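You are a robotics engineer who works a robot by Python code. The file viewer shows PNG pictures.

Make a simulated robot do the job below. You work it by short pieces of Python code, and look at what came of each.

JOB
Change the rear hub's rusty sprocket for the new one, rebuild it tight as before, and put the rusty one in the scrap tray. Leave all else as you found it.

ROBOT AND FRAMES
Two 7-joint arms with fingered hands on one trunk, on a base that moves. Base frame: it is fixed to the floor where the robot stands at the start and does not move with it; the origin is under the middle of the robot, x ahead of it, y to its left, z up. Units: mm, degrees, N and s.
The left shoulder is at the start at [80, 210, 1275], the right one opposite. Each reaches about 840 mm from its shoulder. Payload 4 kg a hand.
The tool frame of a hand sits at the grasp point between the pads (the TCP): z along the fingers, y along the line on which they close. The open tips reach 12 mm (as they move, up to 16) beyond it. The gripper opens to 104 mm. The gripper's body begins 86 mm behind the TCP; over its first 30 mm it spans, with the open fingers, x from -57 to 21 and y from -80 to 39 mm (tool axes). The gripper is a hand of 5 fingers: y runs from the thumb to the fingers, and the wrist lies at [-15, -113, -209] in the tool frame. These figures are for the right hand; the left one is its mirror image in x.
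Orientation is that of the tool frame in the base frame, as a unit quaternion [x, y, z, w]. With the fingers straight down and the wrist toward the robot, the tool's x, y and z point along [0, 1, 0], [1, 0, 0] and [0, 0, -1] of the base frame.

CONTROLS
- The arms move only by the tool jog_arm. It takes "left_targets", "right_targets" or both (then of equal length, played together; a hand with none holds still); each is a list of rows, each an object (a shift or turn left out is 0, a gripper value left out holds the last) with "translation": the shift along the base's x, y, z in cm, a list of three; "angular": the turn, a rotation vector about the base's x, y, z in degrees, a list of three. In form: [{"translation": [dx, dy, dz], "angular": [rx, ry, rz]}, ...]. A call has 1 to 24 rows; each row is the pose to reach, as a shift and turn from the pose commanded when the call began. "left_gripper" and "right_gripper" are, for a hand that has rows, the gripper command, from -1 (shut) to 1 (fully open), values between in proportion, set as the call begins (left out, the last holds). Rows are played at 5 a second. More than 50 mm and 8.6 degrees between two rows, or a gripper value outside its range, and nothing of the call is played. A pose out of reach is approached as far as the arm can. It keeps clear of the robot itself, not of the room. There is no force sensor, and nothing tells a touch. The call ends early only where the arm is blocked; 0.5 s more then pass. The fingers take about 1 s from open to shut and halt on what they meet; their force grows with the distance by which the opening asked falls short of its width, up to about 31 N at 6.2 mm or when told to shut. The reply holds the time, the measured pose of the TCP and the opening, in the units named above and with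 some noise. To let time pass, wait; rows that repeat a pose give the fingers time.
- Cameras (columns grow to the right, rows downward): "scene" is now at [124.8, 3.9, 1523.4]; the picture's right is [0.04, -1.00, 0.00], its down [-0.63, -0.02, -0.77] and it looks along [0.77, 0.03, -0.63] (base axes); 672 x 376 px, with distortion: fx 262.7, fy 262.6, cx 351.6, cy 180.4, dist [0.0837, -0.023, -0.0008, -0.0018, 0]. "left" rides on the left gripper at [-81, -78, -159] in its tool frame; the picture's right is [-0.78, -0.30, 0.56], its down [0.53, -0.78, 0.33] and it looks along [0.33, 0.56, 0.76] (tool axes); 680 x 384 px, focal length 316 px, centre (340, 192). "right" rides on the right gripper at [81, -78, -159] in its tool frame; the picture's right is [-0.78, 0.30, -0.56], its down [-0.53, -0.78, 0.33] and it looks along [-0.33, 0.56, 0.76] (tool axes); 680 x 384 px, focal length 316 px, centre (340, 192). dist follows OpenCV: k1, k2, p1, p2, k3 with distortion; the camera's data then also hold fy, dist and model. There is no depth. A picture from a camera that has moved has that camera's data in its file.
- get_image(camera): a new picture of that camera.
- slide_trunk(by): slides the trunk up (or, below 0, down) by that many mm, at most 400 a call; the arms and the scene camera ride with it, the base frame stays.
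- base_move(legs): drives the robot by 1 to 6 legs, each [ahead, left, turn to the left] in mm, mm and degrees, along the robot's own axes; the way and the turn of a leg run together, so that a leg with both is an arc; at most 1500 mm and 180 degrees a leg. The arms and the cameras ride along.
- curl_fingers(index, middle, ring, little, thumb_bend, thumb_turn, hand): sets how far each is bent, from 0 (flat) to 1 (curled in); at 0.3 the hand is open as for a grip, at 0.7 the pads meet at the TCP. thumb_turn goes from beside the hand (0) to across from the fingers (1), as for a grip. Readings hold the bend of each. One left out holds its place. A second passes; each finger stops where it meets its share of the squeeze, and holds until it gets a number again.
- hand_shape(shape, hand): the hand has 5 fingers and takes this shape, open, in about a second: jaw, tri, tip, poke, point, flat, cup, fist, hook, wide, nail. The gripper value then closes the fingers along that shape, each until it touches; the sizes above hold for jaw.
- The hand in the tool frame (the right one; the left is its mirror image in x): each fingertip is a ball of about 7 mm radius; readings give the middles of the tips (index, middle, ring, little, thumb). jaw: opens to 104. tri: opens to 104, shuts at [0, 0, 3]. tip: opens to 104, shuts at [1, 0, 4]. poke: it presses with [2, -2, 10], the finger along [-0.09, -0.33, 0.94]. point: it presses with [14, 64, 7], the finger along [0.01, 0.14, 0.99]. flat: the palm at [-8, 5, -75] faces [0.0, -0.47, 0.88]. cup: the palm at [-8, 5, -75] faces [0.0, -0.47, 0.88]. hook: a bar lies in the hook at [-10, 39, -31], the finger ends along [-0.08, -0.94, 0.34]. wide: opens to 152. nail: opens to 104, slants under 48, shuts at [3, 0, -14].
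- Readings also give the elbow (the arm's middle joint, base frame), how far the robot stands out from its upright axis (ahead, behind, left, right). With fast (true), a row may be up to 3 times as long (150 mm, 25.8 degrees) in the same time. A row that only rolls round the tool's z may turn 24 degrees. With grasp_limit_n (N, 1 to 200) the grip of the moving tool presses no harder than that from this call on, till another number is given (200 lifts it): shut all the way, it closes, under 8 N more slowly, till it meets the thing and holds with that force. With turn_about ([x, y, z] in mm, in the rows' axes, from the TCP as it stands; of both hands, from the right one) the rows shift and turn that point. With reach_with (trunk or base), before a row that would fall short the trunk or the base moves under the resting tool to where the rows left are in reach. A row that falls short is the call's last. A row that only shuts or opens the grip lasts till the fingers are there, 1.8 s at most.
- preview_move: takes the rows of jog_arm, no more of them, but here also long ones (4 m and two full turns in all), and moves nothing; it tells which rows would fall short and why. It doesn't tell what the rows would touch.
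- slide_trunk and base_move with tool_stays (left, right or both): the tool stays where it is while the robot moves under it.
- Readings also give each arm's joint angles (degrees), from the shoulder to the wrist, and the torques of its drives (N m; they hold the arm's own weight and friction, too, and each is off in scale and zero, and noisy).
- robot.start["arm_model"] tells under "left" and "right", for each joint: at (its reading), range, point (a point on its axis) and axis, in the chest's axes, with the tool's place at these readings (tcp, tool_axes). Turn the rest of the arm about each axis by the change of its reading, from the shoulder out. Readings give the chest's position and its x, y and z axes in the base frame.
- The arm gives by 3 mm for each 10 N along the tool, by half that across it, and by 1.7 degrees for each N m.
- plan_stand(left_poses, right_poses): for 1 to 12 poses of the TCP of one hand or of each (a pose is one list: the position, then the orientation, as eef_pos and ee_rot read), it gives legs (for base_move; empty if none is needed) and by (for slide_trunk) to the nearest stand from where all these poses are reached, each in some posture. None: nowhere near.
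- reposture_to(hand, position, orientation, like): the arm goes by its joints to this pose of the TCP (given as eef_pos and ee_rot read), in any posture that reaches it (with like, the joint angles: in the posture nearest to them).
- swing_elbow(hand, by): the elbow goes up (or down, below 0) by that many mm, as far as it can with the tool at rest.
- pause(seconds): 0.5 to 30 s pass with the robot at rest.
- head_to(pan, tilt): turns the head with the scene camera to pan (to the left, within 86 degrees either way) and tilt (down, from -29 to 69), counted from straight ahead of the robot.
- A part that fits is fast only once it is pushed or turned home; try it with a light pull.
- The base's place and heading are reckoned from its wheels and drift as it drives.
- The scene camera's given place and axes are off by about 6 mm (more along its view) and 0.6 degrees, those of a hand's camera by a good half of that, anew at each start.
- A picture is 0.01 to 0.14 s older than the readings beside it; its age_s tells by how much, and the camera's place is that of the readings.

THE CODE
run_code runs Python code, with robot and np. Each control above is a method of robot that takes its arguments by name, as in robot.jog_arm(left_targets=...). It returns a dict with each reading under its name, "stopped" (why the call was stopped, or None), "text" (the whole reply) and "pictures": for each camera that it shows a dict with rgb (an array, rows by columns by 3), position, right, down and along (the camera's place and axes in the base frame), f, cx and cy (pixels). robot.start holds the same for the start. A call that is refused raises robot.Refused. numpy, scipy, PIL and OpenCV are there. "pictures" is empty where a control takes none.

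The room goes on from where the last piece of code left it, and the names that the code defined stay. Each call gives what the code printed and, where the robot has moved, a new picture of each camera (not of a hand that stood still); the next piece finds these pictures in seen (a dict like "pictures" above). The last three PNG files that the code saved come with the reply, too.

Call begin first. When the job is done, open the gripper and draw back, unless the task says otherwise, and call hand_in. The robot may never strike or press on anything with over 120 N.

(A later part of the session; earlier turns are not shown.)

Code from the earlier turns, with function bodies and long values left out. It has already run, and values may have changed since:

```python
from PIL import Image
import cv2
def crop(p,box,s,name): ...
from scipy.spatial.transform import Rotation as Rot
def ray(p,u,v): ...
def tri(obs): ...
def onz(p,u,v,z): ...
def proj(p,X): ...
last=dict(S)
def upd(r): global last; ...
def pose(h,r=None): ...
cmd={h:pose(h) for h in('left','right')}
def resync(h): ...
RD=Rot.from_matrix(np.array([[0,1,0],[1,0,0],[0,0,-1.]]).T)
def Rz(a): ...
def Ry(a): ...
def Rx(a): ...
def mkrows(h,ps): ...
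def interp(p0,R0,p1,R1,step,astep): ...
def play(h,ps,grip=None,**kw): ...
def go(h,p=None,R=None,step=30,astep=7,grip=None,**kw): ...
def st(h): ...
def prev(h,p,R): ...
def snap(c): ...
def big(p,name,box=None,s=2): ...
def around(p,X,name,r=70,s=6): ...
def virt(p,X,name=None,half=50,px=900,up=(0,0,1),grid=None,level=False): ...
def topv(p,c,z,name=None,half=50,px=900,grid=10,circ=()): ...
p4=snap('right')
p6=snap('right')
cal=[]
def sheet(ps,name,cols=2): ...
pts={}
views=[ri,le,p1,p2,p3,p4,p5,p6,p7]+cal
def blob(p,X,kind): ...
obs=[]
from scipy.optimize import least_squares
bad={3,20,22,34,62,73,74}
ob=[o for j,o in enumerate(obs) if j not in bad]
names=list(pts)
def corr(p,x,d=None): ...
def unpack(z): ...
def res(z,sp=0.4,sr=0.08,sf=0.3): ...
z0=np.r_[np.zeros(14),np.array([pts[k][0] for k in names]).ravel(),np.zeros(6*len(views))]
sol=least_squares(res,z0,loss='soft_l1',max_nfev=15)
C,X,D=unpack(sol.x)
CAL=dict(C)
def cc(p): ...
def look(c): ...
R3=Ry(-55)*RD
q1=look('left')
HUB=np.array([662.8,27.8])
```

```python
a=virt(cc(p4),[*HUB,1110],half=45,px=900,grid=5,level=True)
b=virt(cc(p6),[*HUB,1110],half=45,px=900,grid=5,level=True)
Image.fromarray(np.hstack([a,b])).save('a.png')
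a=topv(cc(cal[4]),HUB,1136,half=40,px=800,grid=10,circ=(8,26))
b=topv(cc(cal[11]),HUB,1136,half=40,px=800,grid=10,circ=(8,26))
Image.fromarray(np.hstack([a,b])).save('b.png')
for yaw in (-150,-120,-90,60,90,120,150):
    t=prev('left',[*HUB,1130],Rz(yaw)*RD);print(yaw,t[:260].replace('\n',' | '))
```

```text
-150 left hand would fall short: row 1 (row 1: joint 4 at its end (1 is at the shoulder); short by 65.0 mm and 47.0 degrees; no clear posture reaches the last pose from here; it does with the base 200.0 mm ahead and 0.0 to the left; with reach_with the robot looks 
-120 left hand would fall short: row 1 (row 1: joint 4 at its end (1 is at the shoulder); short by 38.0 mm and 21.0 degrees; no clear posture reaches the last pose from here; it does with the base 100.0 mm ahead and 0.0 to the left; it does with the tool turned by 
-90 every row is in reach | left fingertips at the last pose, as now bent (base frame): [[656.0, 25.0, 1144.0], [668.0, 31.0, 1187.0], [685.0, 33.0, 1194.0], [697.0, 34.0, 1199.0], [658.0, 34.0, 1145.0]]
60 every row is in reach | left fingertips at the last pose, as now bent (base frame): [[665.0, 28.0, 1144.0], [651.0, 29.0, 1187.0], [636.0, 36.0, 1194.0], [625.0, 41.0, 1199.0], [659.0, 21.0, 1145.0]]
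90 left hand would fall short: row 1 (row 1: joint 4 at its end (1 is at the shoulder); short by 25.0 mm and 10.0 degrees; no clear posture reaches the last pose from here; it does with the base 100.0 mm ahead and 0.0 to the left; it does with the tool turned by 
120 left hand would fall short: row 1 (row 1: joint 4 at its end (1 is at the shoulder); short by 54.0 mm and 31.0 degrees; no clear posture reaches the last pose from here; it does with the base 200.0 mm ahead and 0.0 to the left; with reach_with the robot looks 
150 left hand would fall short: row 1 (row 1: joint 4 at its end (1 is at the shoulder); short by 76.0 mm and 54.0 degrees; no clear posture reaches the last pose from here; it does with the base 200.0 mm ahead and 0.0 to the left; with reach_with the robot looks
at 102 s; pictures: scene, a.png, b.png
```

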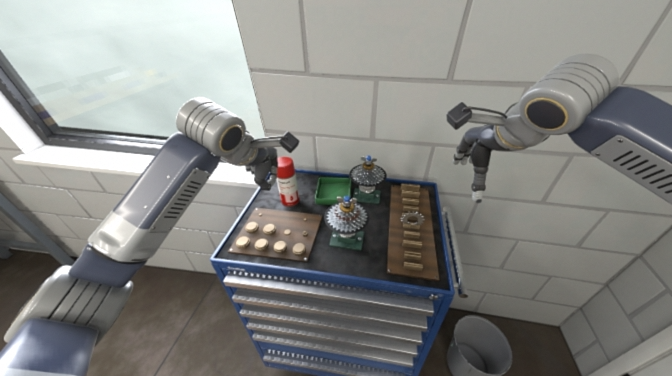

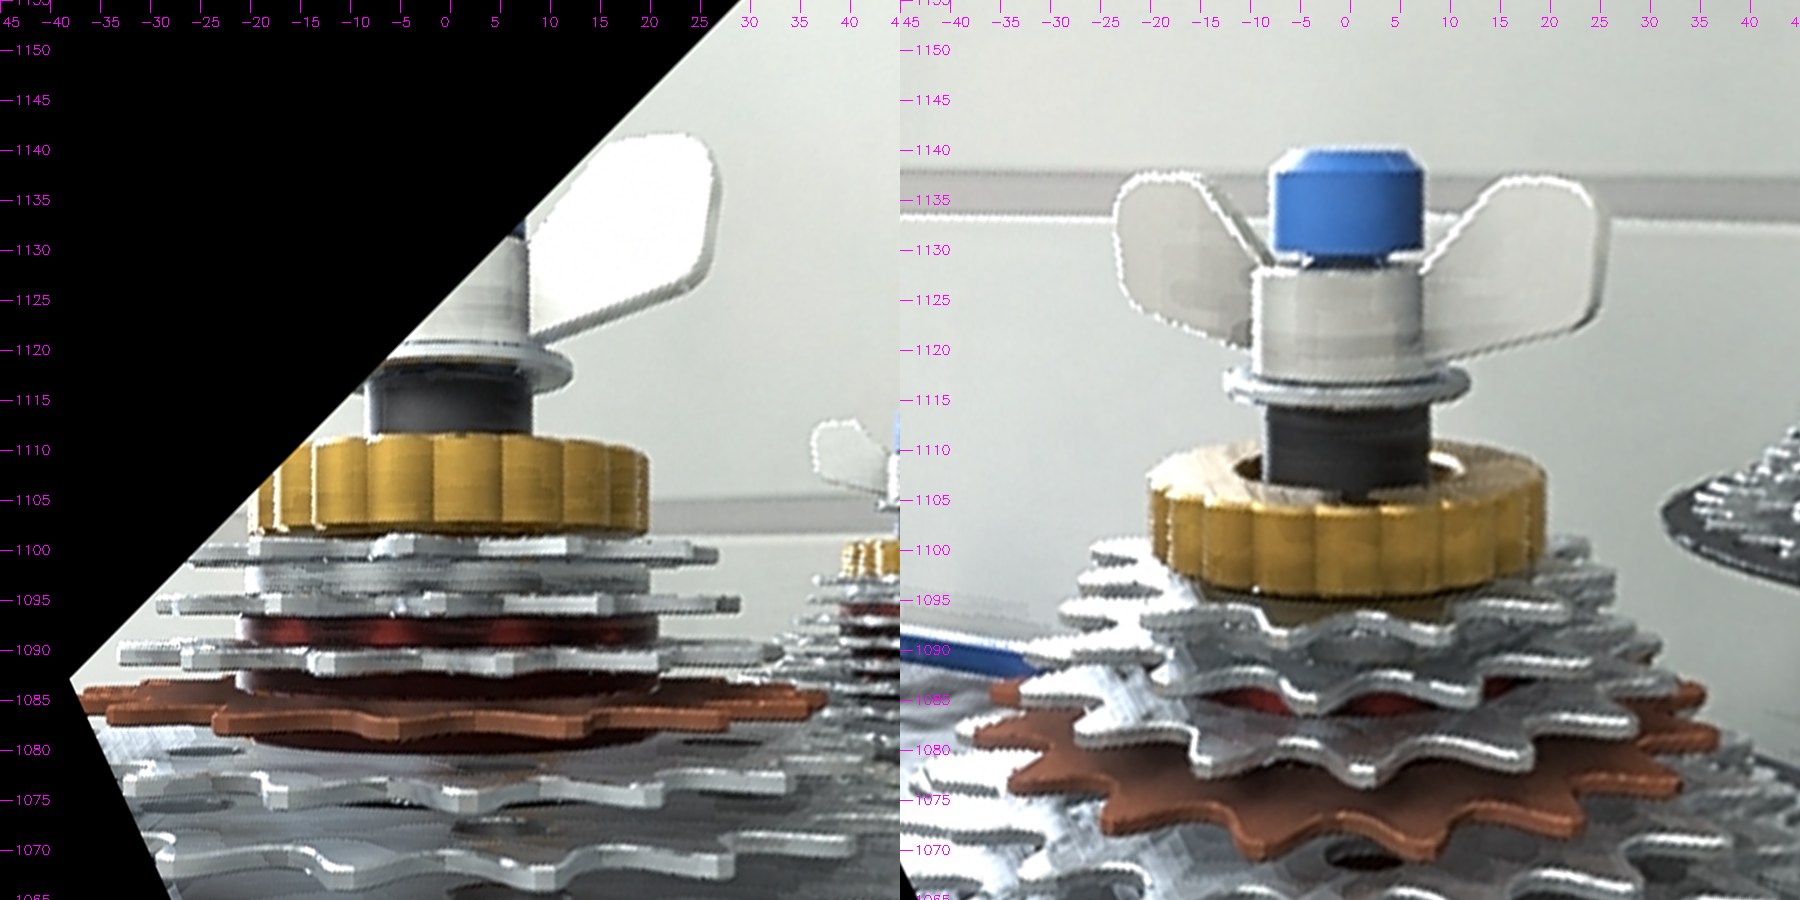

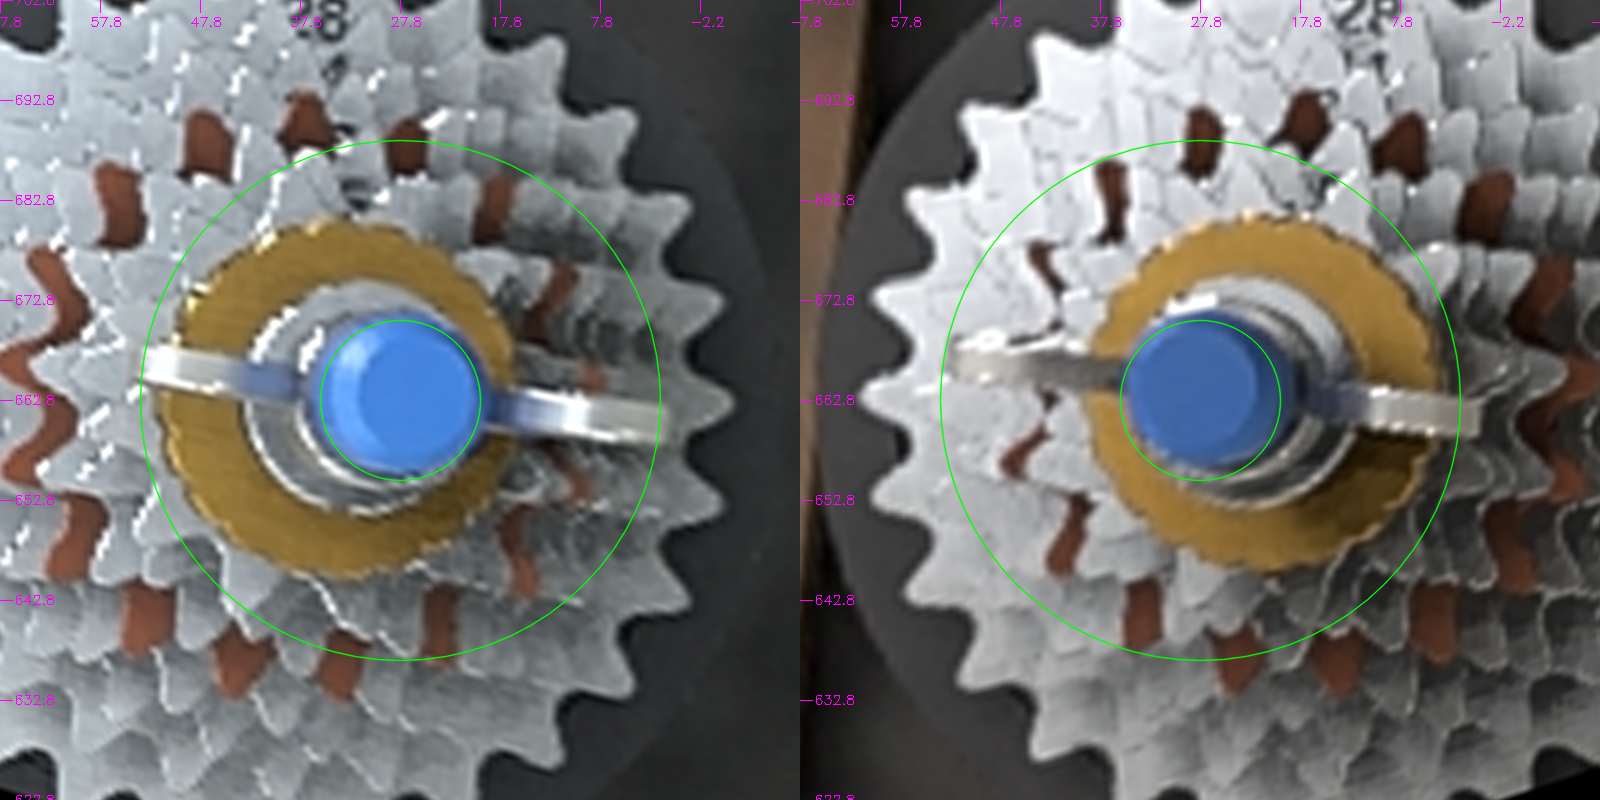

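```python
upd(robot.hand_shape(shape='tip',hand='left'))
go('left',[540,200,1260],RD)
r=upd(robot.base_move(legs=[[110,0,0]]));print(r['text'])
resync('left');resync('right')
for yaw in (-135,-120,-105,75,90,105):
    t=prev('left',[*HUB,1130],Rz(yaw)*RD);print(yaw,t[:160].replace('\n',' | '))
```

```text
t: 108.2
left_eef_pos: [647.7, 201.2, 1258.3]
left_ee_rot: [0.707, 0.707, 0.001, 0.001]
left_width: 96.7
left_shape: tip
left_bend: [0.31, 0.93, 0.95, 0.96, 0.34, 0.98]
left_fingertips: [[-0.3, 56.5, 2.5], [7.7, -5.3, -46.7], [25.2, -7.9, -55.2], [36.9, -7.7, -61.4], [-0.2, -59.5, 2.1]]
left_joint angles: [36.5, 67.9, -46.9, 101.1, 42.3, -104.9, 33.4]
left_joint torques: [0.77, 11.42, 4.27, 2.79, -0.47, 0.64, 0.29]
left_elbow: [399.4, 383.0, 1259.2]
right_eef_pos: [669.6, -222.0, 1300.5]
right_ee_rot: [0.707, 0.707, 0.0, 0.0]
right_width: 103.7
right_shape: jaw
right_bend: [0.3, 0.3, 0.3, 0.3, 0.3, 0.97]
right_fingertips: [[5.7, 57.5, 3.3], [-10.5, 58.9, 3.8], [-28.0, 59.0, 0.2], [-43.4, 56.5, -19.1], [-0.3, -58.5, 2.1]]
right_joint angles: [51.1, 99.2, -71.8, 93.1, 74.8, -80.2, 43.4]
right_joint torques: [0.04, 11.89, 5.87, -0.95, -0.49, 0.53, 0.05]
right_elbow: [363.0, -453.8, 1426.6]
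trunk travel left (down, up): [-758.0, 82.0]
robot x, y, heading: [109.8, -0.3, -0.1]
stands out: [638.0, 270.0, 459.0, 521.0]
chest position: [115.7, -0.2, 1381.9]
chest axes: [[1.0, 0.0005, -0.005], [-0.0005, 1.0, 0.0002], [0.005, -0.0002, 1.0]]
head pan, tilt: [2.2, 39.1]
-135 every row is in reach | left fingertips at the last pose, as now bent (base frame): [[621.0, -14.0, 1130.0], [669.0, 24.0, 1179.0], [684.0, 14.0, 1187.0], [693.0,
-120 every row is in reach | left fingertips at the last pose, as now bent (base frame): [[632.0, -23.0, 1130.0], [670.0, 26.0, 1179.0], [686.0, 20.0, 1187.0], [697.0,
-105 every row is in reach | left fingertips at the last pose, as now bent (base frame): [[646.0, -29.0, 1130.0], [670.0, 28.0, 1179.0], [687.0, 27.0, 1187.0], [699.0,
75 every row is in reach | left fingertips at the last pose, as now bent (base frame): [[676.0, 82.0, 1130.0], [652.0, 25.0, 1179.0], [635.0, 26.0, 1187.0], [623.0, 
90 every row is in reach | left fingertips at the last pose, as now bent (base frame): [[661.0, 83.0, 1130.0], [653.0, 22.0, 1179.0], [636.0, 19.0, 1187.0], [624.0, 
105 every row is in reach | left fingertips at the last pose, as now bent (base frame): [[646.0, 82.0, 1130.0], [654.0, 20.0, 1179.0], [639.0, 13.0, 1187.0], [627.0,
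at 109 s; pictures: scene, right, left
```

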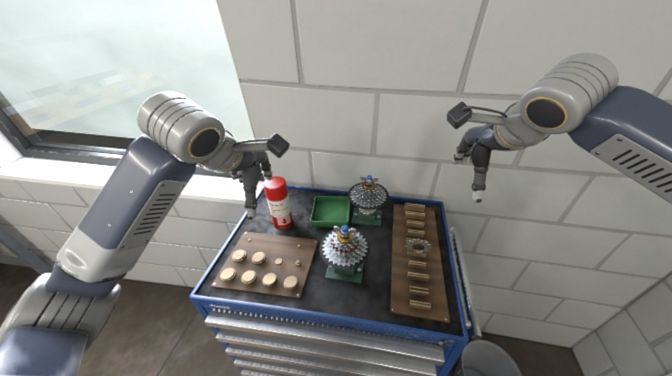

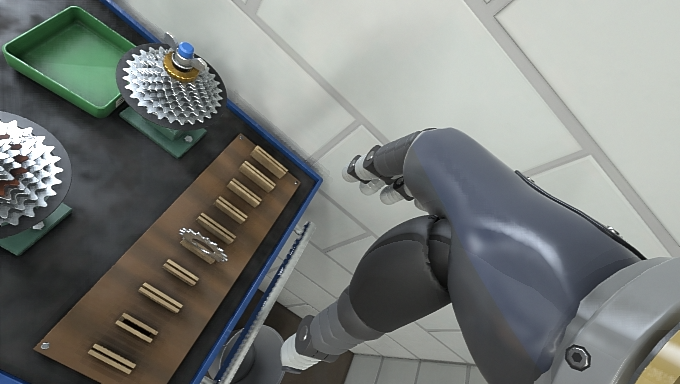

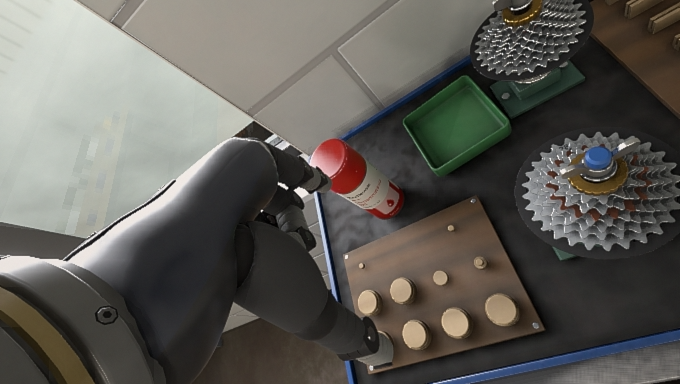

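```python
def goto(h,p=None,R=None,tol=0.5,n=2,**kw):
    # move so that the MEASURED pose is p,R
    pm,Rm=pose(h);pc,Rc=cmd[h]
    off=pc-pm if np.linalg.norm(pc-pm)<8 else np.zeros(3)
    p=pm if p is None else np.array(p,float)
    R=Rc if R is None else R
    r=go(h,p+off,R,**kw)
    kw.pop('grip',None)
    for i in range(n):
        if r.get('stopped'): break
        e=p-pose(h)[0]
        if np.linalg.norm(e)<tol or np.linalg.norm(e)>8: break
        r=go(h,cmd[h][0]+e,R,**kw)
    return r
def YD(a): return Rz(a)*RD
cal2=[]
go('left',[*HUB,1230],RD)
for yaw,dz in [(0,0),(45,0),(90,0),(60,60),(20,0),(-30,0),(-60,60),(-90,0),(-120,0),(-60,0)]:
    goto('left',[*HUB,1175+dz],YD(yaw),astep=8.4);robot.pause(seconds=0.5);st('left');cal2.append(snap('left'))
go('left',[*HUB,1210],YD(0),astep=8.4)
for pos,yaw in [([640,150,1200],20),([660,270,1180],20),([650,310,1090],0),([660,250,1060],0),([660,290,1080],-40),([650,300,1080],40),([640,260,1200],0)]:
    goto('left',pos,YD(yaw));robot.pause(seconds=0.5);st('left');cal2.append(snap('left'))
sheet(cal2[:8],'a.png');sheet(cal2[9:],'b.png')
```

```text
left t 115.0 pos [ 662.8   26.6 1175.2] err [-2.5 -1.7  2.1] rot err [-0.1 -0.2  0. ] w 96.7 q [12.5, 63.2, -59.3, 90.6, 26.8, -97.0, 52.9]
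left t 118.7 pos [ 663.1   29.3 1175.1] err [-0.9 -0.1  2.7] rot err [ 0.1 -0.1 -0. ] w 96.7 q [1.0, 75.3, -69.3, 74.4, 31.3, -115.6, 99.2]
left t 122.5 pos [ 663.2   27.3 1176.3] err [-1.8 -2.3  2.4] rot err [ 0.2 -0.2  0.1] w 96.7 q [-11.6, 94.5, -101.5, 43.4, 78.3, -115.0, 140.1]
left t 125.8 pos [ 662.5   27.5 1236.9] err [-2.1 -1.8  3.5] rot err [0.1 0.1 0.1] w 96.7 q [-3.5, 107.9, -106.3, 63.7, 82.0, -104.4, 121.0]
left t 129.3 pos [ 663.9   28.6 1175.8] err [-0.4 -0.6  3.3] rot err [ 0.1 -0.1 -0. ] w 96.7 q [10.3, 105.8, -108.1, 85.4, 69.6, -77.3, 99.8]
left t 134.0 pos [ 663.    28.4 1175. ] err [-2.1 -0.7  1.7] rot err [-0.3 -0.4  0.2] w 96.7 q [27.2, 102.6, -103.6, 90.3, 77.7, -45.9, 42.8]
left t 137.1 pos [ 662.5   27.3 1234.2] err [-1.6 -2.   1.8] rot err [-0.   0.1 -0.1] w 96.7 q [29.7, 98.1, -88.3, 79.0, 105.3, -56.8, -12.7]
left t 140.4 pos [ 663.6   28.1 1175.1] err [-2.  -1.1  2. ] rot err [-0.2 -0.1  0.1] w 96.7 q [23.4, 86.8, -84.8, 62.8, 114.4, -70.2, -55.4]
left t 144.0 pos [ 661.7   27.8 1174.7] err [-1.7 -1.1  1.1] rot err [-0.2  0.1  0.2] w 96.7 q [11.3, 85.7, -80.8, 42.0, 117.5, -91.9, -88.0]
left t 148.2 pos [ 663.1   26.6 1174.9] err [-2.2 -3.4  2.6] rot err [-0.2 -0.1 -0.1] w 96.7 q [30.1, 90.0, -91.6, 80.0, 98.1, -51.8, -13.1]
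left t 154.9 pos [ 641.1  149.2 1200.7] err [-2.4 -2.2  2.2] rot err [-0.2 -0.   0. ] w 96.7 q [36.3, 103.1, -97.6, 101.6, 63.8, -78.0, 90.9]
left t 158.7 pos [ 659.1  271.3 1180.1] err [-2.6 -2.   1.8] rot err [-0.3  0.   0. ] w 96.7 q [55.0, 97.1, -96.9, 99.3, 60.5, -67.7, 73.0]
left t 161.7 pos [ 649.6  310.6 1090.3] err [-1.5 -2.4  3.3] rot err [0.1 0.1 0.2] w 96.7 q [65.4, 86.3, -106.9, 95.1, 57.6, -43.8, 45.8]
left t 164.7 pos [ 660.4  251.8 1060.5] err [-1.6 -0.8  3.4] rot err [0.1 0.1 0.2] w 96.7 q [56.2, 82.0, -108.0, 94.3, 47.9, -47.8, 57.6]
left t 168.4 pos [ 658.4  290.5 1078.6] err [-2.  -0.4  1.1] rot err [-0.2  0.1  0.3] w 96.7 q [62.8, 80.9, -102.2, 78.9, 102.4, -43.0, -31.9]
left t 173.5 pos [ 648.6  299.3 1078.2] err [-1.8 -1.6  2.3] rot err [-0.1 -0.2 -0.1] w 96.7 q [51.8, 82.6, -106.3, 94.6, 42.2, -74.5, 95.9]
left t 175.9 pos [ 640.   259.6 1200.3] err [-1.8 -2.   2.6] rot err [ 0.3 -0.   0. ] w 96.7 q [62.1, 96.3, -94.0, 103.2, 67.5, -58.1, 49.7]
at 177 s; pictures: scene, left, a.png, b.png
```

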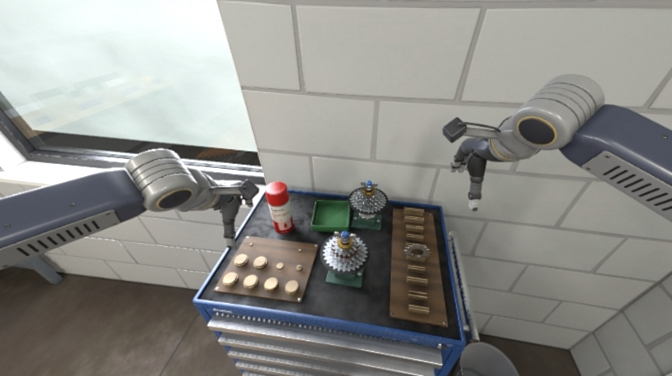

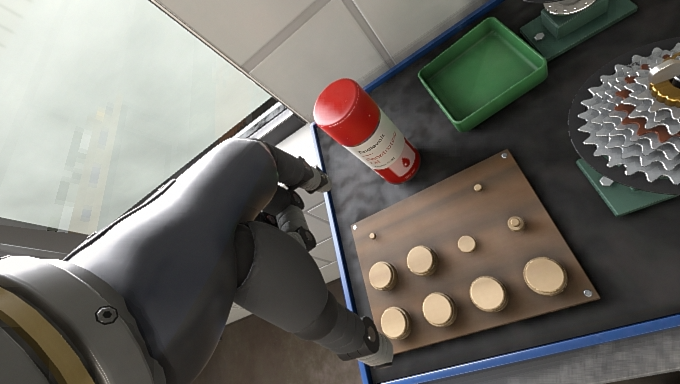

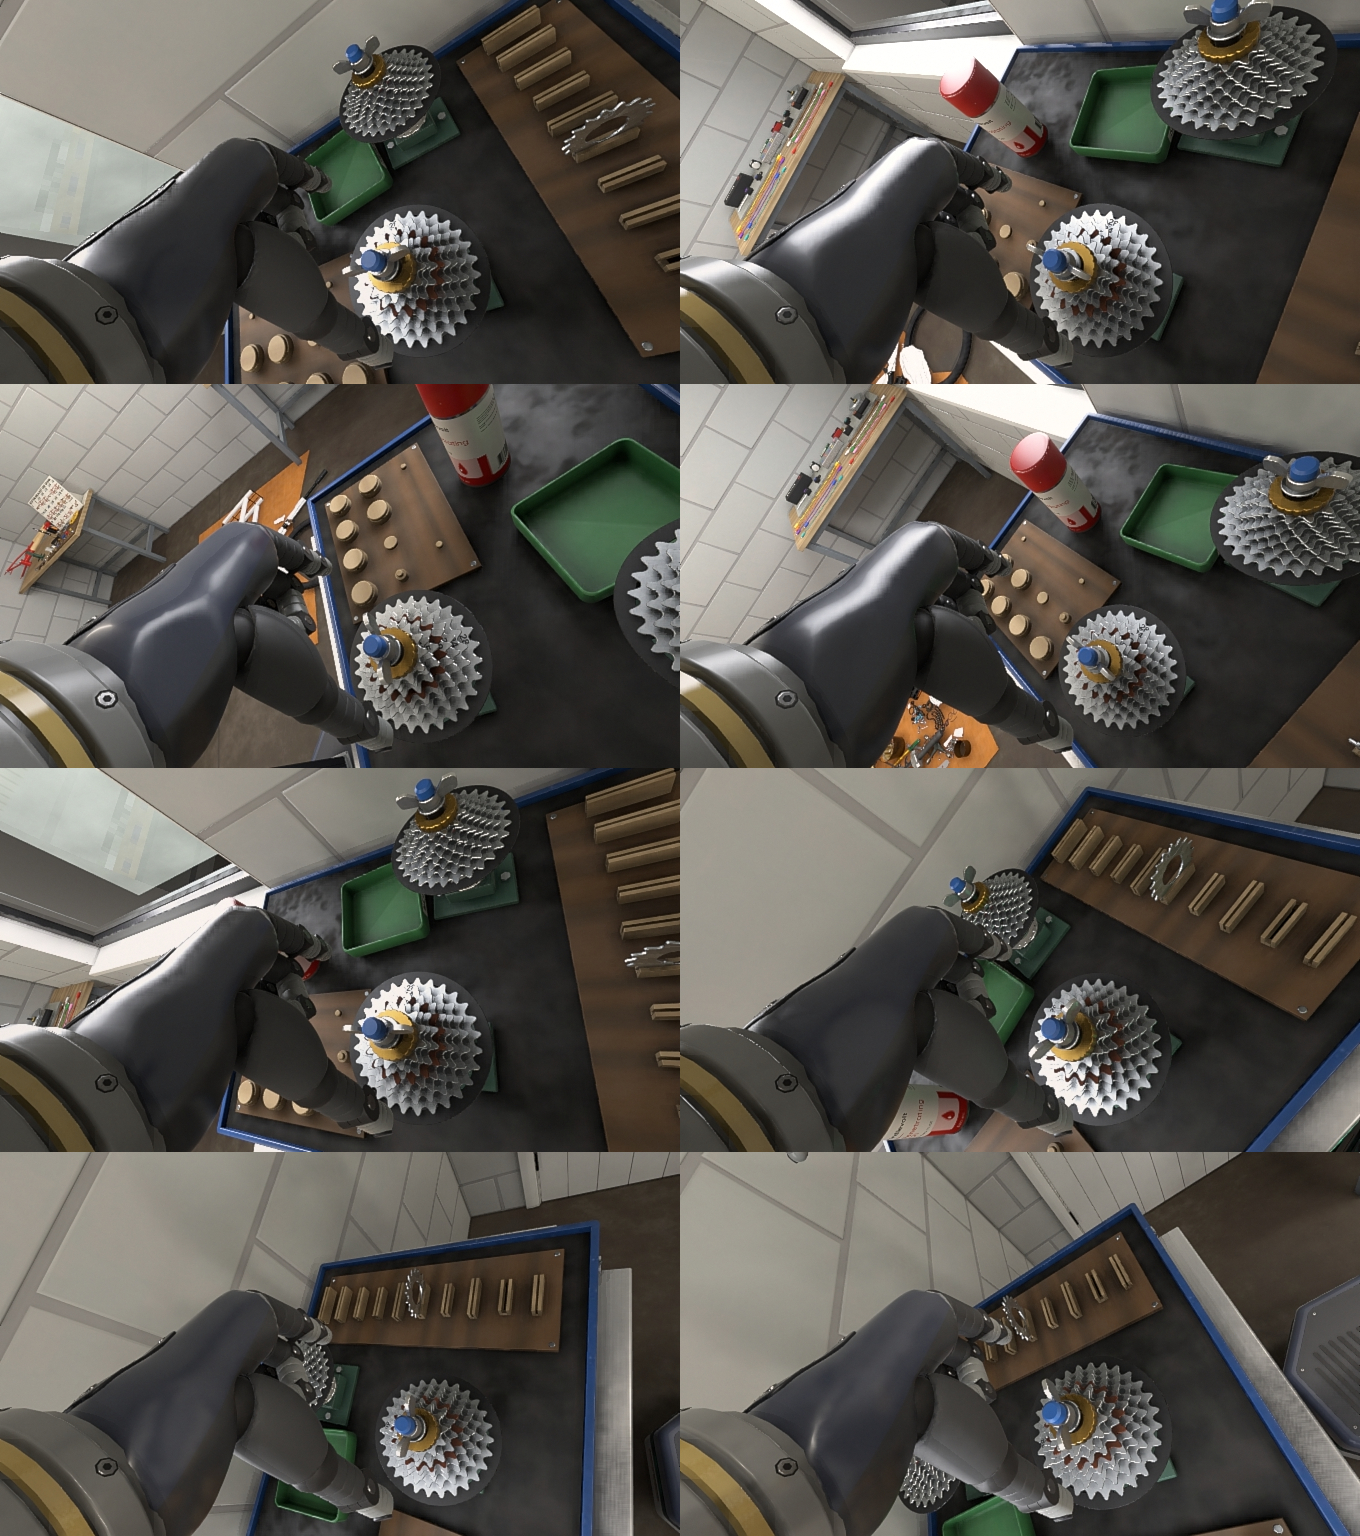

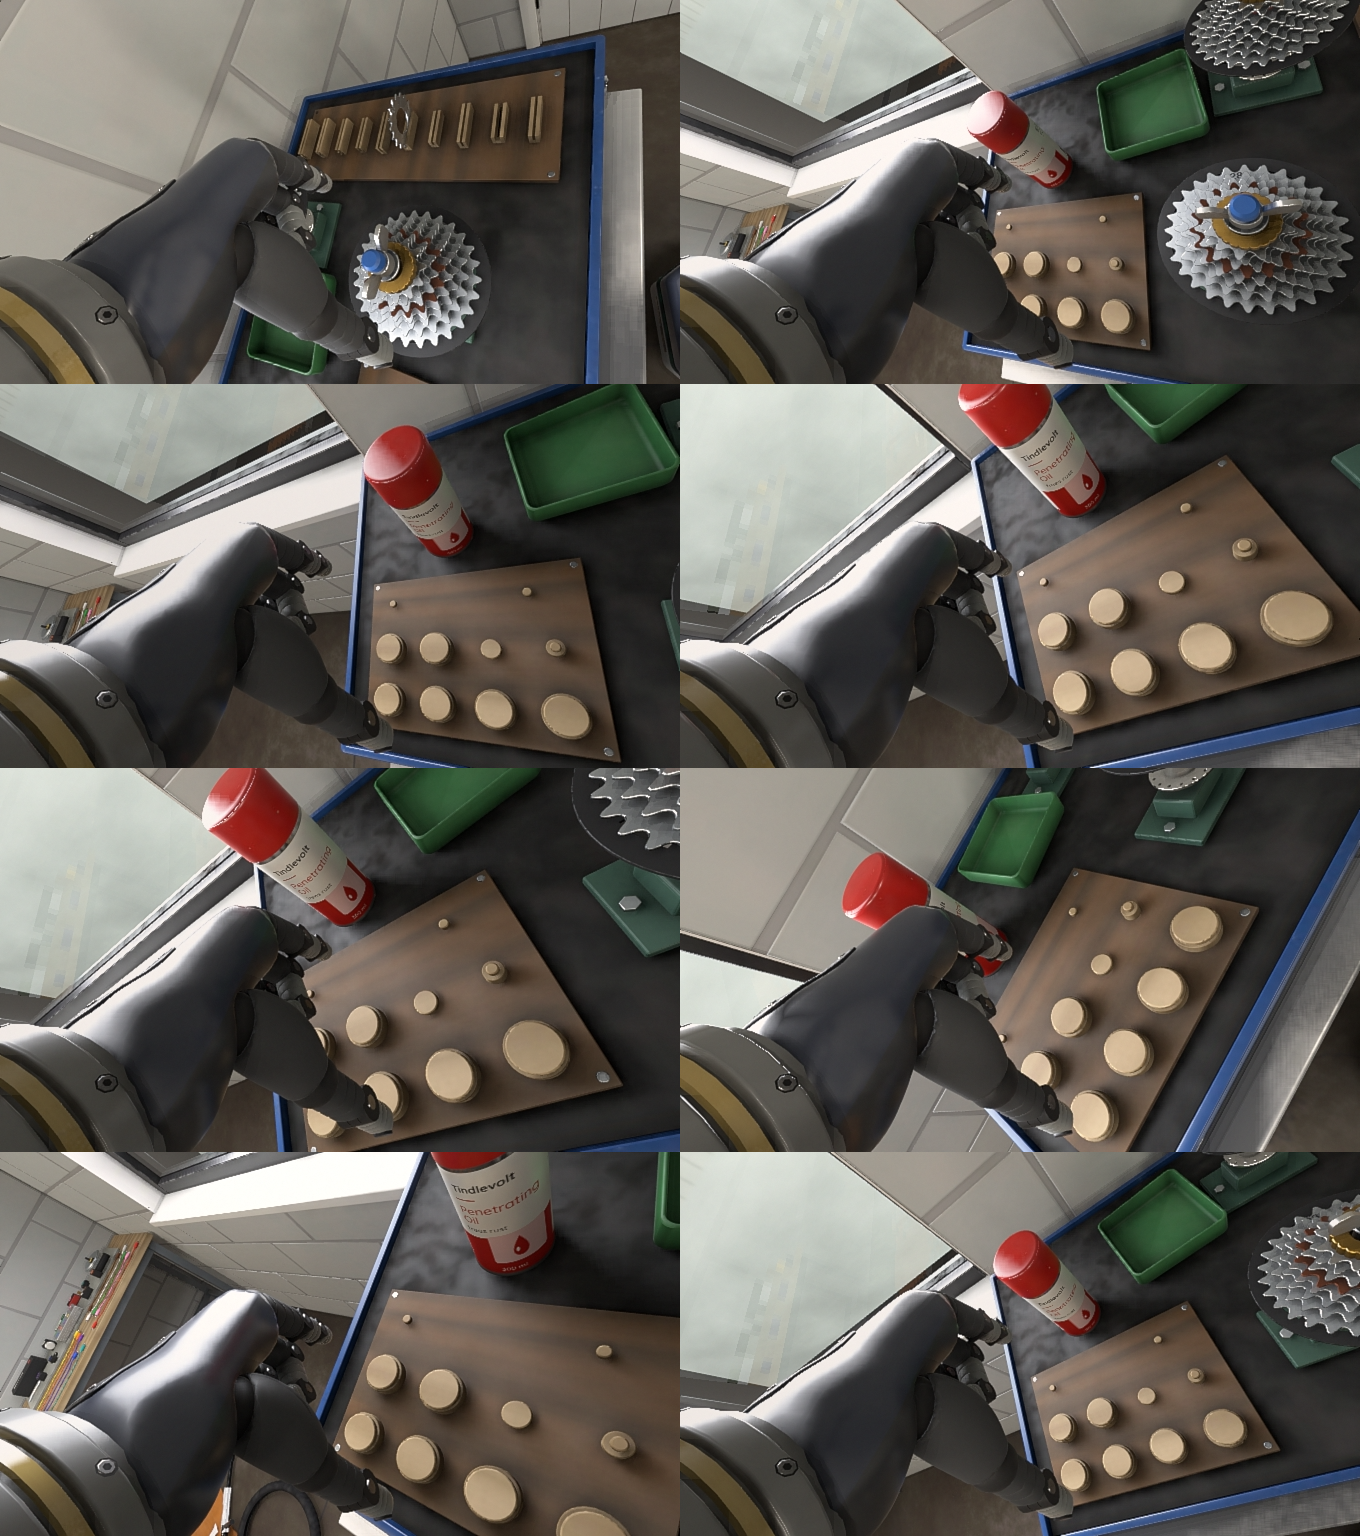

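```python
P3={k:x.copy() for k,x in zip(names,X)}
for k in('s1','s4'):P3[k][2]=966
P3['s1'][:2]=[609,369];P3['s4'][:2]=[780,350]
pegs0={'A':(688,333,981,16.5),'B':(682,276,981,16.5),'C':(630,338,981,16.5),'D':(625,282,981,16.5),'E':(619,226,981,16.5),'F':(612,169,981,16.5),'M':(678,219,970,10),'W':(669,162,981,4.5),'G':(731,175,970,4.5),'H':(750,327,970,4.5)}
def pegblob(p,X,r):
    X=np.array(X,float)
    if (X-p['position'])@p['along']<30: return None
    ring=proj(p,[X+[(r+2)*np.cos(t),(r+2)*np.sin(t),0] for t in np.linspace(0,6.28,12)])
    if ring.min()<2 or ring[:,0].max()>678 or ring[:,1].max()>382: return None
    half=r+9;px=int(half*2*6)
    im=topv(p,X[:2],X[2],half=half,px=px,grid=0).astype(float).mean(2);im=cv2.GaussianBlur(im,(0,0),1.5)
    cen=np.array([px/2-.5,px/2-.5])
    # circle search on the radial gradient
    gx=cv2.Sobel(im,cv2.CV_64F,1,0,ksize=3);gy=cv2.Sobel(im,cv2.CV_64F,0,1,ksize=3)
    th=np.linspace(0,2*np.pi,72,endpoint=False);cs,sn=np.cos(th),np.sin(th)
    from scipy.ndimage import map_coordinates as mc
    def score(c,rr):
        xs=c[0]+rr*cs;ys=c[1]+rr*sn
        g=-(mc(gx,[ys,xs],order=1)*cs+mc(gy,[ys,xs],order=1)*sn)
        return np.mean(np.sqrt(np.clip(g,0,None)))
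    best=max(((score(cen+[a,b],rr),a,b,rr) for a in range(-27,28,3) for b in range(-27,28,3) for rr in (r*6-5,r*6-1)))
    from scipy.optimize import minimize
    o=minimize(lambda z:-score(cen+z[:2],z[2]),best[1:],method='Nelder-Mead',options={'initial_simplex':np.array(best[1:])+np.r_[np.zeros((1,3)),np.eye(3)*2]})
    a,b,rr=o.x
    Y=X+[-b/6,-a/6,0]
    return proj(p,Y)[0],rr/6,-o.fun
views2=views+cal2;old=[True]*len(views)+[False]*len(cal2)
ob2=list(ob);tiles=[];n0=len(ob2)
def tile(p,b,t):
    M=np.array([[2.5,0,48-2.5*b[0]+.75],[0,2.5,48-2.5*b[1]+.75]],float)
    im=cv2.warpAffine(p['rgb'],M,(96,96),flags=cv2.INTER_CUBIC)
    cv2.circle(im,(48,48),1,(255,0,0),-1);cv2.putText(im,t,(1,12),0,.4,(0,255,0),1);tiles.append({'rgb':im})
for i,p in enumerate(views2):
    q=cc(p)
    if not old[i]:
        for k,Xk in P3.items():
            b=blob(q,Xk,'cap' if k.startswith('cap') else 's')
            if b is None or k in('r3','r4'): continue
            ob2.append((i,k,b));tile(p,b,'%d %s'%(len(ob2)-1,k))
    if i in (10,12,16) or i>=len(views)+10:
        for k,v in pegs0.items():
            o=pegblob(q,v[:3],v[3])
            if o is None or o[2]<3.0: continue
            ob2.append((i,k,o[0]));tile(p,o[0],'%d %s %.1f'%(len(ob2)-1,k,o[1]))
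sheet(tiles,'a.png',15)
```

```text
at 177 s; pictures: a.png
```

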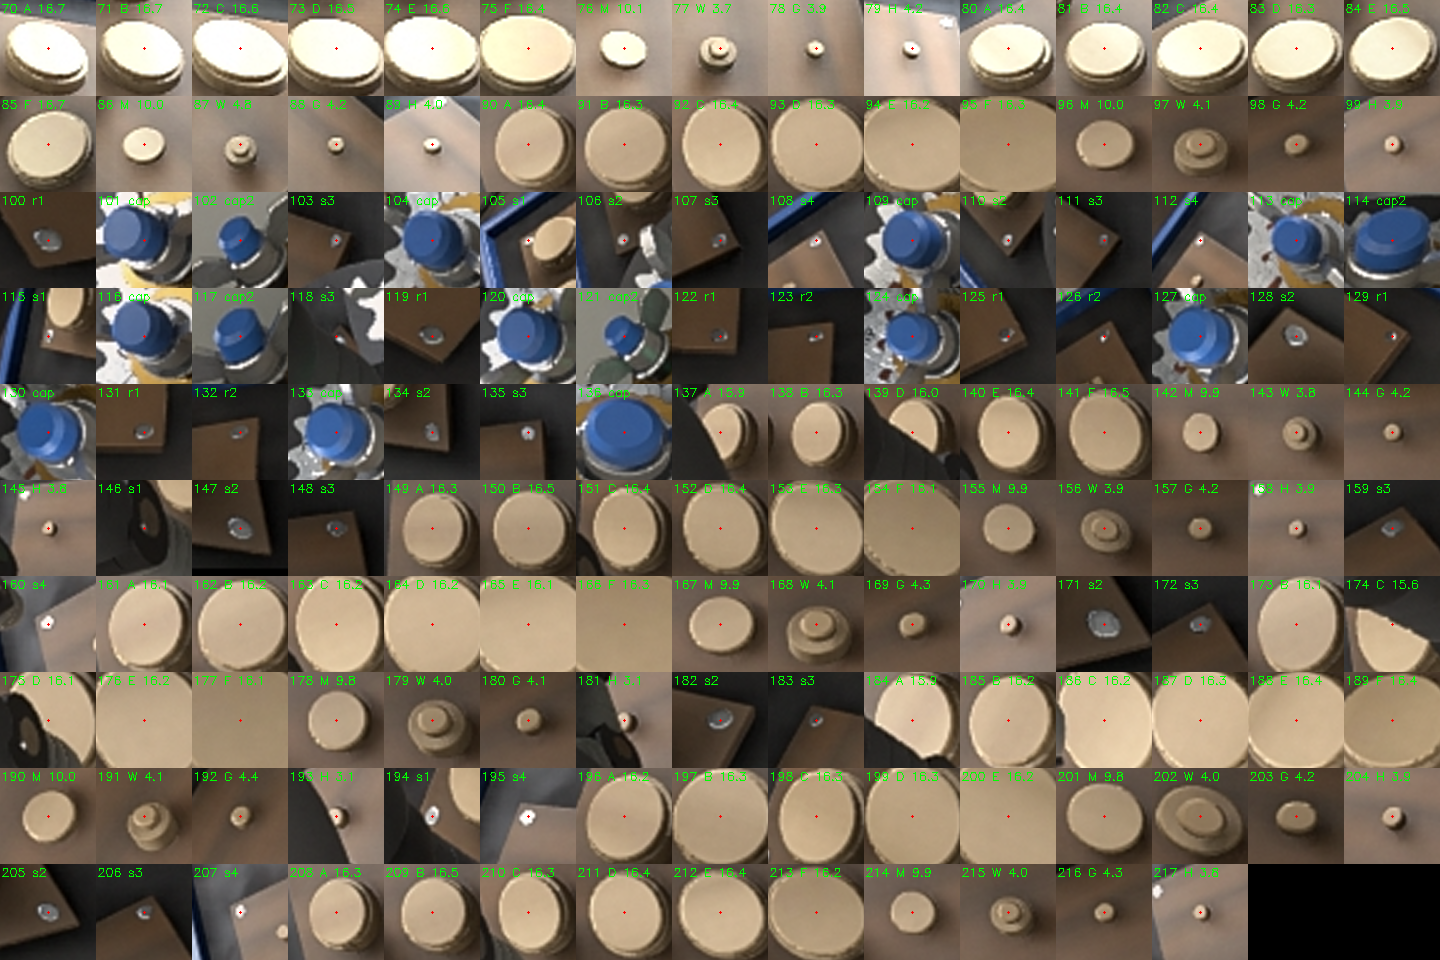

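```python
def capblob(p,b,D):
    r=int(316*16/D)+3;s=4
    M=np.array([[s,0,s*r-s*b[0]+(s-1)/2],[0,s,s*r-s*b[1]+(s-1)/2]],float)
    im=cv2.warpAffine(p['rgb'],M,(2*r*s,2*r*s),flags=cv2.INTER_LINEAR).astype(float)
    m=((im[...,2]-im[...,0])/(im.sum(2)/3+20)>0.5).astype(np.uint8)
    k=int(316*9/D*s)|1
    m=cv2.morphologyEx(m,cv2.MORPH_CLOSE,cv2.getStructuringElement(cv2.MORPH_ELLIPSE,(9,9)))
    m=cv2.morphologyEx(m,cv2.MORPH_OPEN,cv2.getStructuringElement(cv2.MORPH_ELLIPSE,(k,k)))
    if m.sum()==0:return b
    ys,xs=np.nonzero(m);return b+(np.array([xs.mean(),ys.mean()])+.5-s*r)/s
bad={118,146,137,139,174,175,181,193,184}
ob3=[]
for j,(i,k,b) in enumerate(ob2):
    if j in bad: continue
    if k.startswith('cap'): b=capblob(views2[i],b,(P3[k]-views2[i]['position'])@views2[i]['along'])
    ob3.append((i,k,b))
nm=list(P3)+list(pegs0);X0=np.array([P3[k] for k in P3]+[v[:3] for v in pegs0.values()],float)
def unpack2(z): return {'right':z[:7],'left':z[7:14]},z[14:20],z[20:20+3*len(nm)].reshape(-1,3),z[20+3*len(nm):].reshape(-1,6)
byv={}
for i,k,b in ob3: byv.setdefault(i,[]).append((nm.index(k),b,0.7 if k[0] in'rs' else 0.35))
def res2(z,sp=0.5,sr=0.1,sf=0.15):
    C,B,X,D=unpack2(z);r=[]
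    Xo=Rot.from_rotvec(B[3:],degrees=True).apply(X-[660,30,1100])+[660,30,1100]+B[:3]
    for i,l in byv.items():
        q=corr(views2[i],C[views2[i]['cam']],D[i])
        uv=proj(q,(Xo if old[i] else X)[[a for a,_,_ in l]])
        r+=list(((uv-np.array([b for _,b,_ in l]))/np.array([s for _,_,s in l])[:,None]).ravel())
    for h in C: r+=list(C[h]/[3,3,3,.5,.5,.5,sf])
    r+=list(B/[3,3,.5,.1,.1,.3])
    r+=list((D/[sp,sp,sp,sr,sr,sr]).ravel())
    return np.array(r)
z0=np.r_[CAL['right'],CAL['left'],np.zeros(6),X0.ravel(),np.zeros(6*len(views2))]
sol=least_squares(res2,z0,loss='soft_l1',max_nfev=12)
C,B,X,D=unpack2(sol.x)
print(C,B);PT={k:x for k,x in zip(nm,X)};print({k:x.round(1).tolist() for k,x in PT.items()});print(D[len(views):]);print(np.sqrt((sol.fun[:2*len(ob3)]**2).mean()))
```

```text
{'right': array([ 0.5 ,  1.64,  1.93,  0.12, -0.29, -0.36,  0.4 ]), 'left': array([ 1.77, -0.18, -4.67,  0.11, -0.2 , -0.13, -0.09])} [-0.13 -0.1  -0.03  0.09  0.   -0.01]
{'s1': [609.0, 369.0, 966.0], 's2': [583.1, 144.9, 964.5], 's3': [753.4, 125.4, 966.3], 's4': [779.9, 350.0, 965.9], 'r1': [555.6, -96.5, 967.8], 'r2': [540.4, -222.5, 964.3], 'r3': [922.9, -139.4, 968.6], 'r4': [908.3, -263.2, 968.4], 'cap': [663.0, 28.0, 1134.4], 'cap2': [865.2, -35.4, 1134.9], 'A': [688.8, 333.0, 981.3], 'B': [682.9, 276.1, 981.3], 'C': [630.3, 338.8, 981.4], 'D': [624.6, 282.7, 981.1], 'E': [617.9, 225.7, 980.9], 'F': [611.3, 168.4, 981.0], 'M': [677.4, 219.0, 969.9], 'W': [670.1, 161.8, 981.2], 'G': [731.5, 173.7, 970.2], 'H': [749.9, 327.0, 970.0]}
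[[ 0.11 -0.02  0.15 -0.   -0.19 -0.12]
 [-0.02  0.07  0.04  0.11  0.02  0.01]
 [-0.1   0.05  0.04  0.02  0.16  0.03]
 [-0.15  0.01 -0.06  0.    0.37  0.07]
 [ 0.14  0.03  0.09  0.04 -0.26 -0.04]
 [-0.03 -0.04  0.08 -0.09 -0.07 -0.01]
 [-0.1  -0.08 -0.02 -0.13  0.25 -0.09]
 [ 0.01 -0.09  0.06 -0.16 -0.01 -0.06]
 [-0.09  0.04 -0.02  0.04  0.12 -0.02]
 [-0.08 -0.12 -0.05 -0.09  0.08 -0.05]
 [-0.08  0.05 -0.    0.21  0.08  0.01]
 [-0.03 -0.02 -0.09 -0.09  0.08  0.05]
 [-0.14  0.   -0.15 -0.03  0.32  0.02]
 [-0.03  0.   -0.02 -0.01  0.07  0.05]
 [ 0.01 -0.09 -0.14 -0.08  0.06  0.01]
 [-0.13  0.02 -0.21 -0.03  0.28  0.06]
 [-0.12  0.04 -0.08  0.05  0.33  0.15]]
1.2787620685716325
at 177 s; pictures: none, as the robot has not moved
```

```python
CAL=dict(C);HUB=np.array([663.0,28.0])
def camtool(h):
    s=1 if h=='right' else -1
    M=np.array([[-0.7769,0.2961*s,-0.5557*s],[-0.5343*s,-0.7769,0.333],[-0.333*s,0.5556,0.7619]]).T
    U,_,Vt=np.linalg.svd(M);return np.array([81.*s,-78,-159]),U@Vt
def viewpose(h,X,az,el,D,uv,roll=0):
    a=np.array([np.cos(np.radians(az))*np.cos(np.radians(el)),np.sin(np.radians(az))*np.cos(np.radians(el)),-np.sin(np.radians(el))])
    r=np.cross(a,[0,0,1]);r/=np.linalg.norm(r);d=np.cross(a,r)
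    W=np.stack([r,d,a],1)@Rz(roll).as_matrix()
    v=np.array([(uv[0]-340)/316,(uv[1]-192)/316,1]);v/=np.linalg.norm(v)
    Q=Rot.align_vectors([[0,0,1]],[v])[0].as_matrix()
    Mc=W@Q;t,M=camtool(h);R=Rot.from_matrix(Mc@M.T);c=np.array(X)-a*D
    return c-R.apply(t),R
for az,roll in [(45,0),(45,-30),(45,-60),(60,-30),(30,-30)]:
    p,R=viewpose('right',[*HUB,1120],az,5,175,(130,170),roll)
    print(az,roll,p.round(),'dist',np.linalg.norm(p[:2]-HUB).round(),'wrist',(p+R.apply([-15,-113,-209])).round(),'z',R.apply([0,0,1]),prev('right',p,R)[:300].replace('\n',' | '))
```

```text
45 0 [ 721.  -60. 1075.] dist 105.0 wrist [ 526. -196. 1083.] z [ 0.59  0.66 -0.47] every row is in reach | right fingertips at the last pose, as now bent (base frame): [[758.0, -58.0, 1119.0], [766.0, -70.0, 1110.0], [771.0, -86.0, 1103.0], [765.0, -109.0, 1102.0], [679.0, -50.0, 1032.0]]
45 -30 [ 732.  -63. 1133.] dist 114.0 wrist [ 544. -208. 1122.] z [ 0.73  0.52 -0.44] every row is in reach | right fingertips at the last pose, as now bent (base frame): [[750.0, -42.0, 1184.0], [761.0, -55.0, 1184.0], [767.0, -72.0, 1185.0], [761.0, -94.0, 1191.0], [708.0, -73.0, 1079.0]]
45 -60 [ 720.  -45. 1187.] dist 93.0 wrist [ 546. -205. 1166.] z [ 0.85  0.41 -0.31] every row is in reach | right fingertips at the last pose, as now bent (base frame): [[719.0, -6.0, 1232.0], [729.0, -17.0, 1241.0], [734.0, -31.0, 1250.0], [726.0, -51.0, 1261.0], [717.0, -75.0, 1138.0]]
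60 -30 [ 753.  -42. 1133.] dist 114.0 wrist [ 609. -231. 1122.] z [ 0.57  0.69 -0.44] every row is in reach | right fingertips at the last pose, as now bent (base frame): [[765.0, -17.0, 1184.0], [779.0, -27.0, 1184.0], [790.0, -41.0, 1185.0], [790.0, -64.0, 1191.0], [733.0, -57.0, 1079.0]]
30 -30 [ 706.  -77. 1133.] dist 114.0 wrist [ 486. -169. 1122.] z [ 0.84  0.31 -0.44] every row is in reach | right fingertips at the last pose, as now bent (base frame): [[728.0, -63.0, 1184.0], [735.0, -78.0, 1184.0], [737.0, -96.0, 1185.0], [725.0, -116.0, 1191.0], [680.0, -82.0, 1079.0]]
at 179 s; pictures: scene
```

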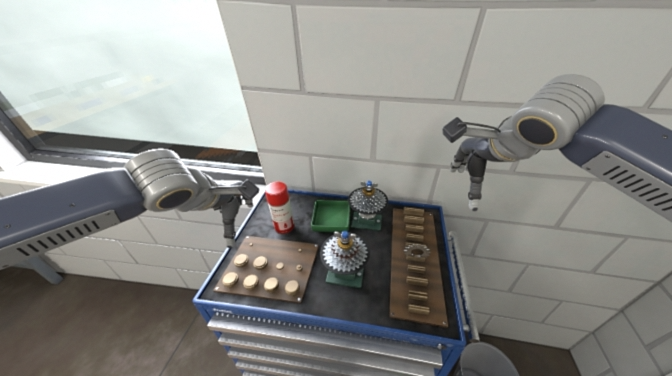

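```python
upd(robot.hand_shape(shape='fist',hand='right'))
OBS=viewpose('right',[*HUB,1120],40,5,180,(125,175),-18);print(OBS[0])
go('right',OBS[0]+[-20,-60,120],OBS[1]);go('right',OBS[0]+[0,-30,30]);goto('right',OBS[0]);st('right')
def G(w): return w/52-1
go('left',[*HUB,1210],YD(-7),grip=G(36))
goto('left',[*HUB,1160]);st('left');print(last['left_fingertips'])
def tips(h='left'):
    p,R=pose(h);return R.apply(np.array(last[h+'_fingertips']))+p
def side(name='a.png',z=1120,half=50,px=1000,X=None,mark=True):
    q=look('right');X=[*HUB,z] if X is None else X
    im=virt(q,X,half=half,px=px,grid=5,level=True)
    if mark:
        o=q['position'];a=np.array(X)-o;a[2]=0;Dd=np.linalg.norm(a);a/=Dd;r=np.cross(a,[0,0,1])
        for t in tips():
            k=Dd/((t-o)@a);s=(t-o)*k+o-X
            cv2.circle(im,(int(px/2+s@r*px/2/half),int(px/2-s[2]*px/2/half)),int(7*k*px/2/half),(0,255,0),1,cv2.LINE_AA)
    if name:Image.fromarray(im).save(name)
    return q,im
side(z=1135);
```

```text
[ 718.53  -73.8  1112.5 ]
right t 189.7 pos [ 716.8  -73.2 1112.2] err [-2.3  1.9  1.1] rot err [ 0.2 -0.2  0.2] w 95.7 q [55.5, 21.1, -79.0, 78.6, 3.7, 17.2, 31.5]
left t 194.5 pos [ 663.9   28.  1160. ] err [-2.2 -1.   2.8] rot err [ 0.1 -0.2  0.1] w 34.9 q [21.7, 92.9, -99.4, 90.6, 56.9, -65.4, 72.4]
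[[-0.5, 24.8, 4.6], [7.7, -5.3, -46.7], [25.2, -7.9, -55.2], [36.3, -8.1, -61.7], [1.1, -25.6, 2.5]]
at 195 s; pictures: scene, right, left, a.png
```

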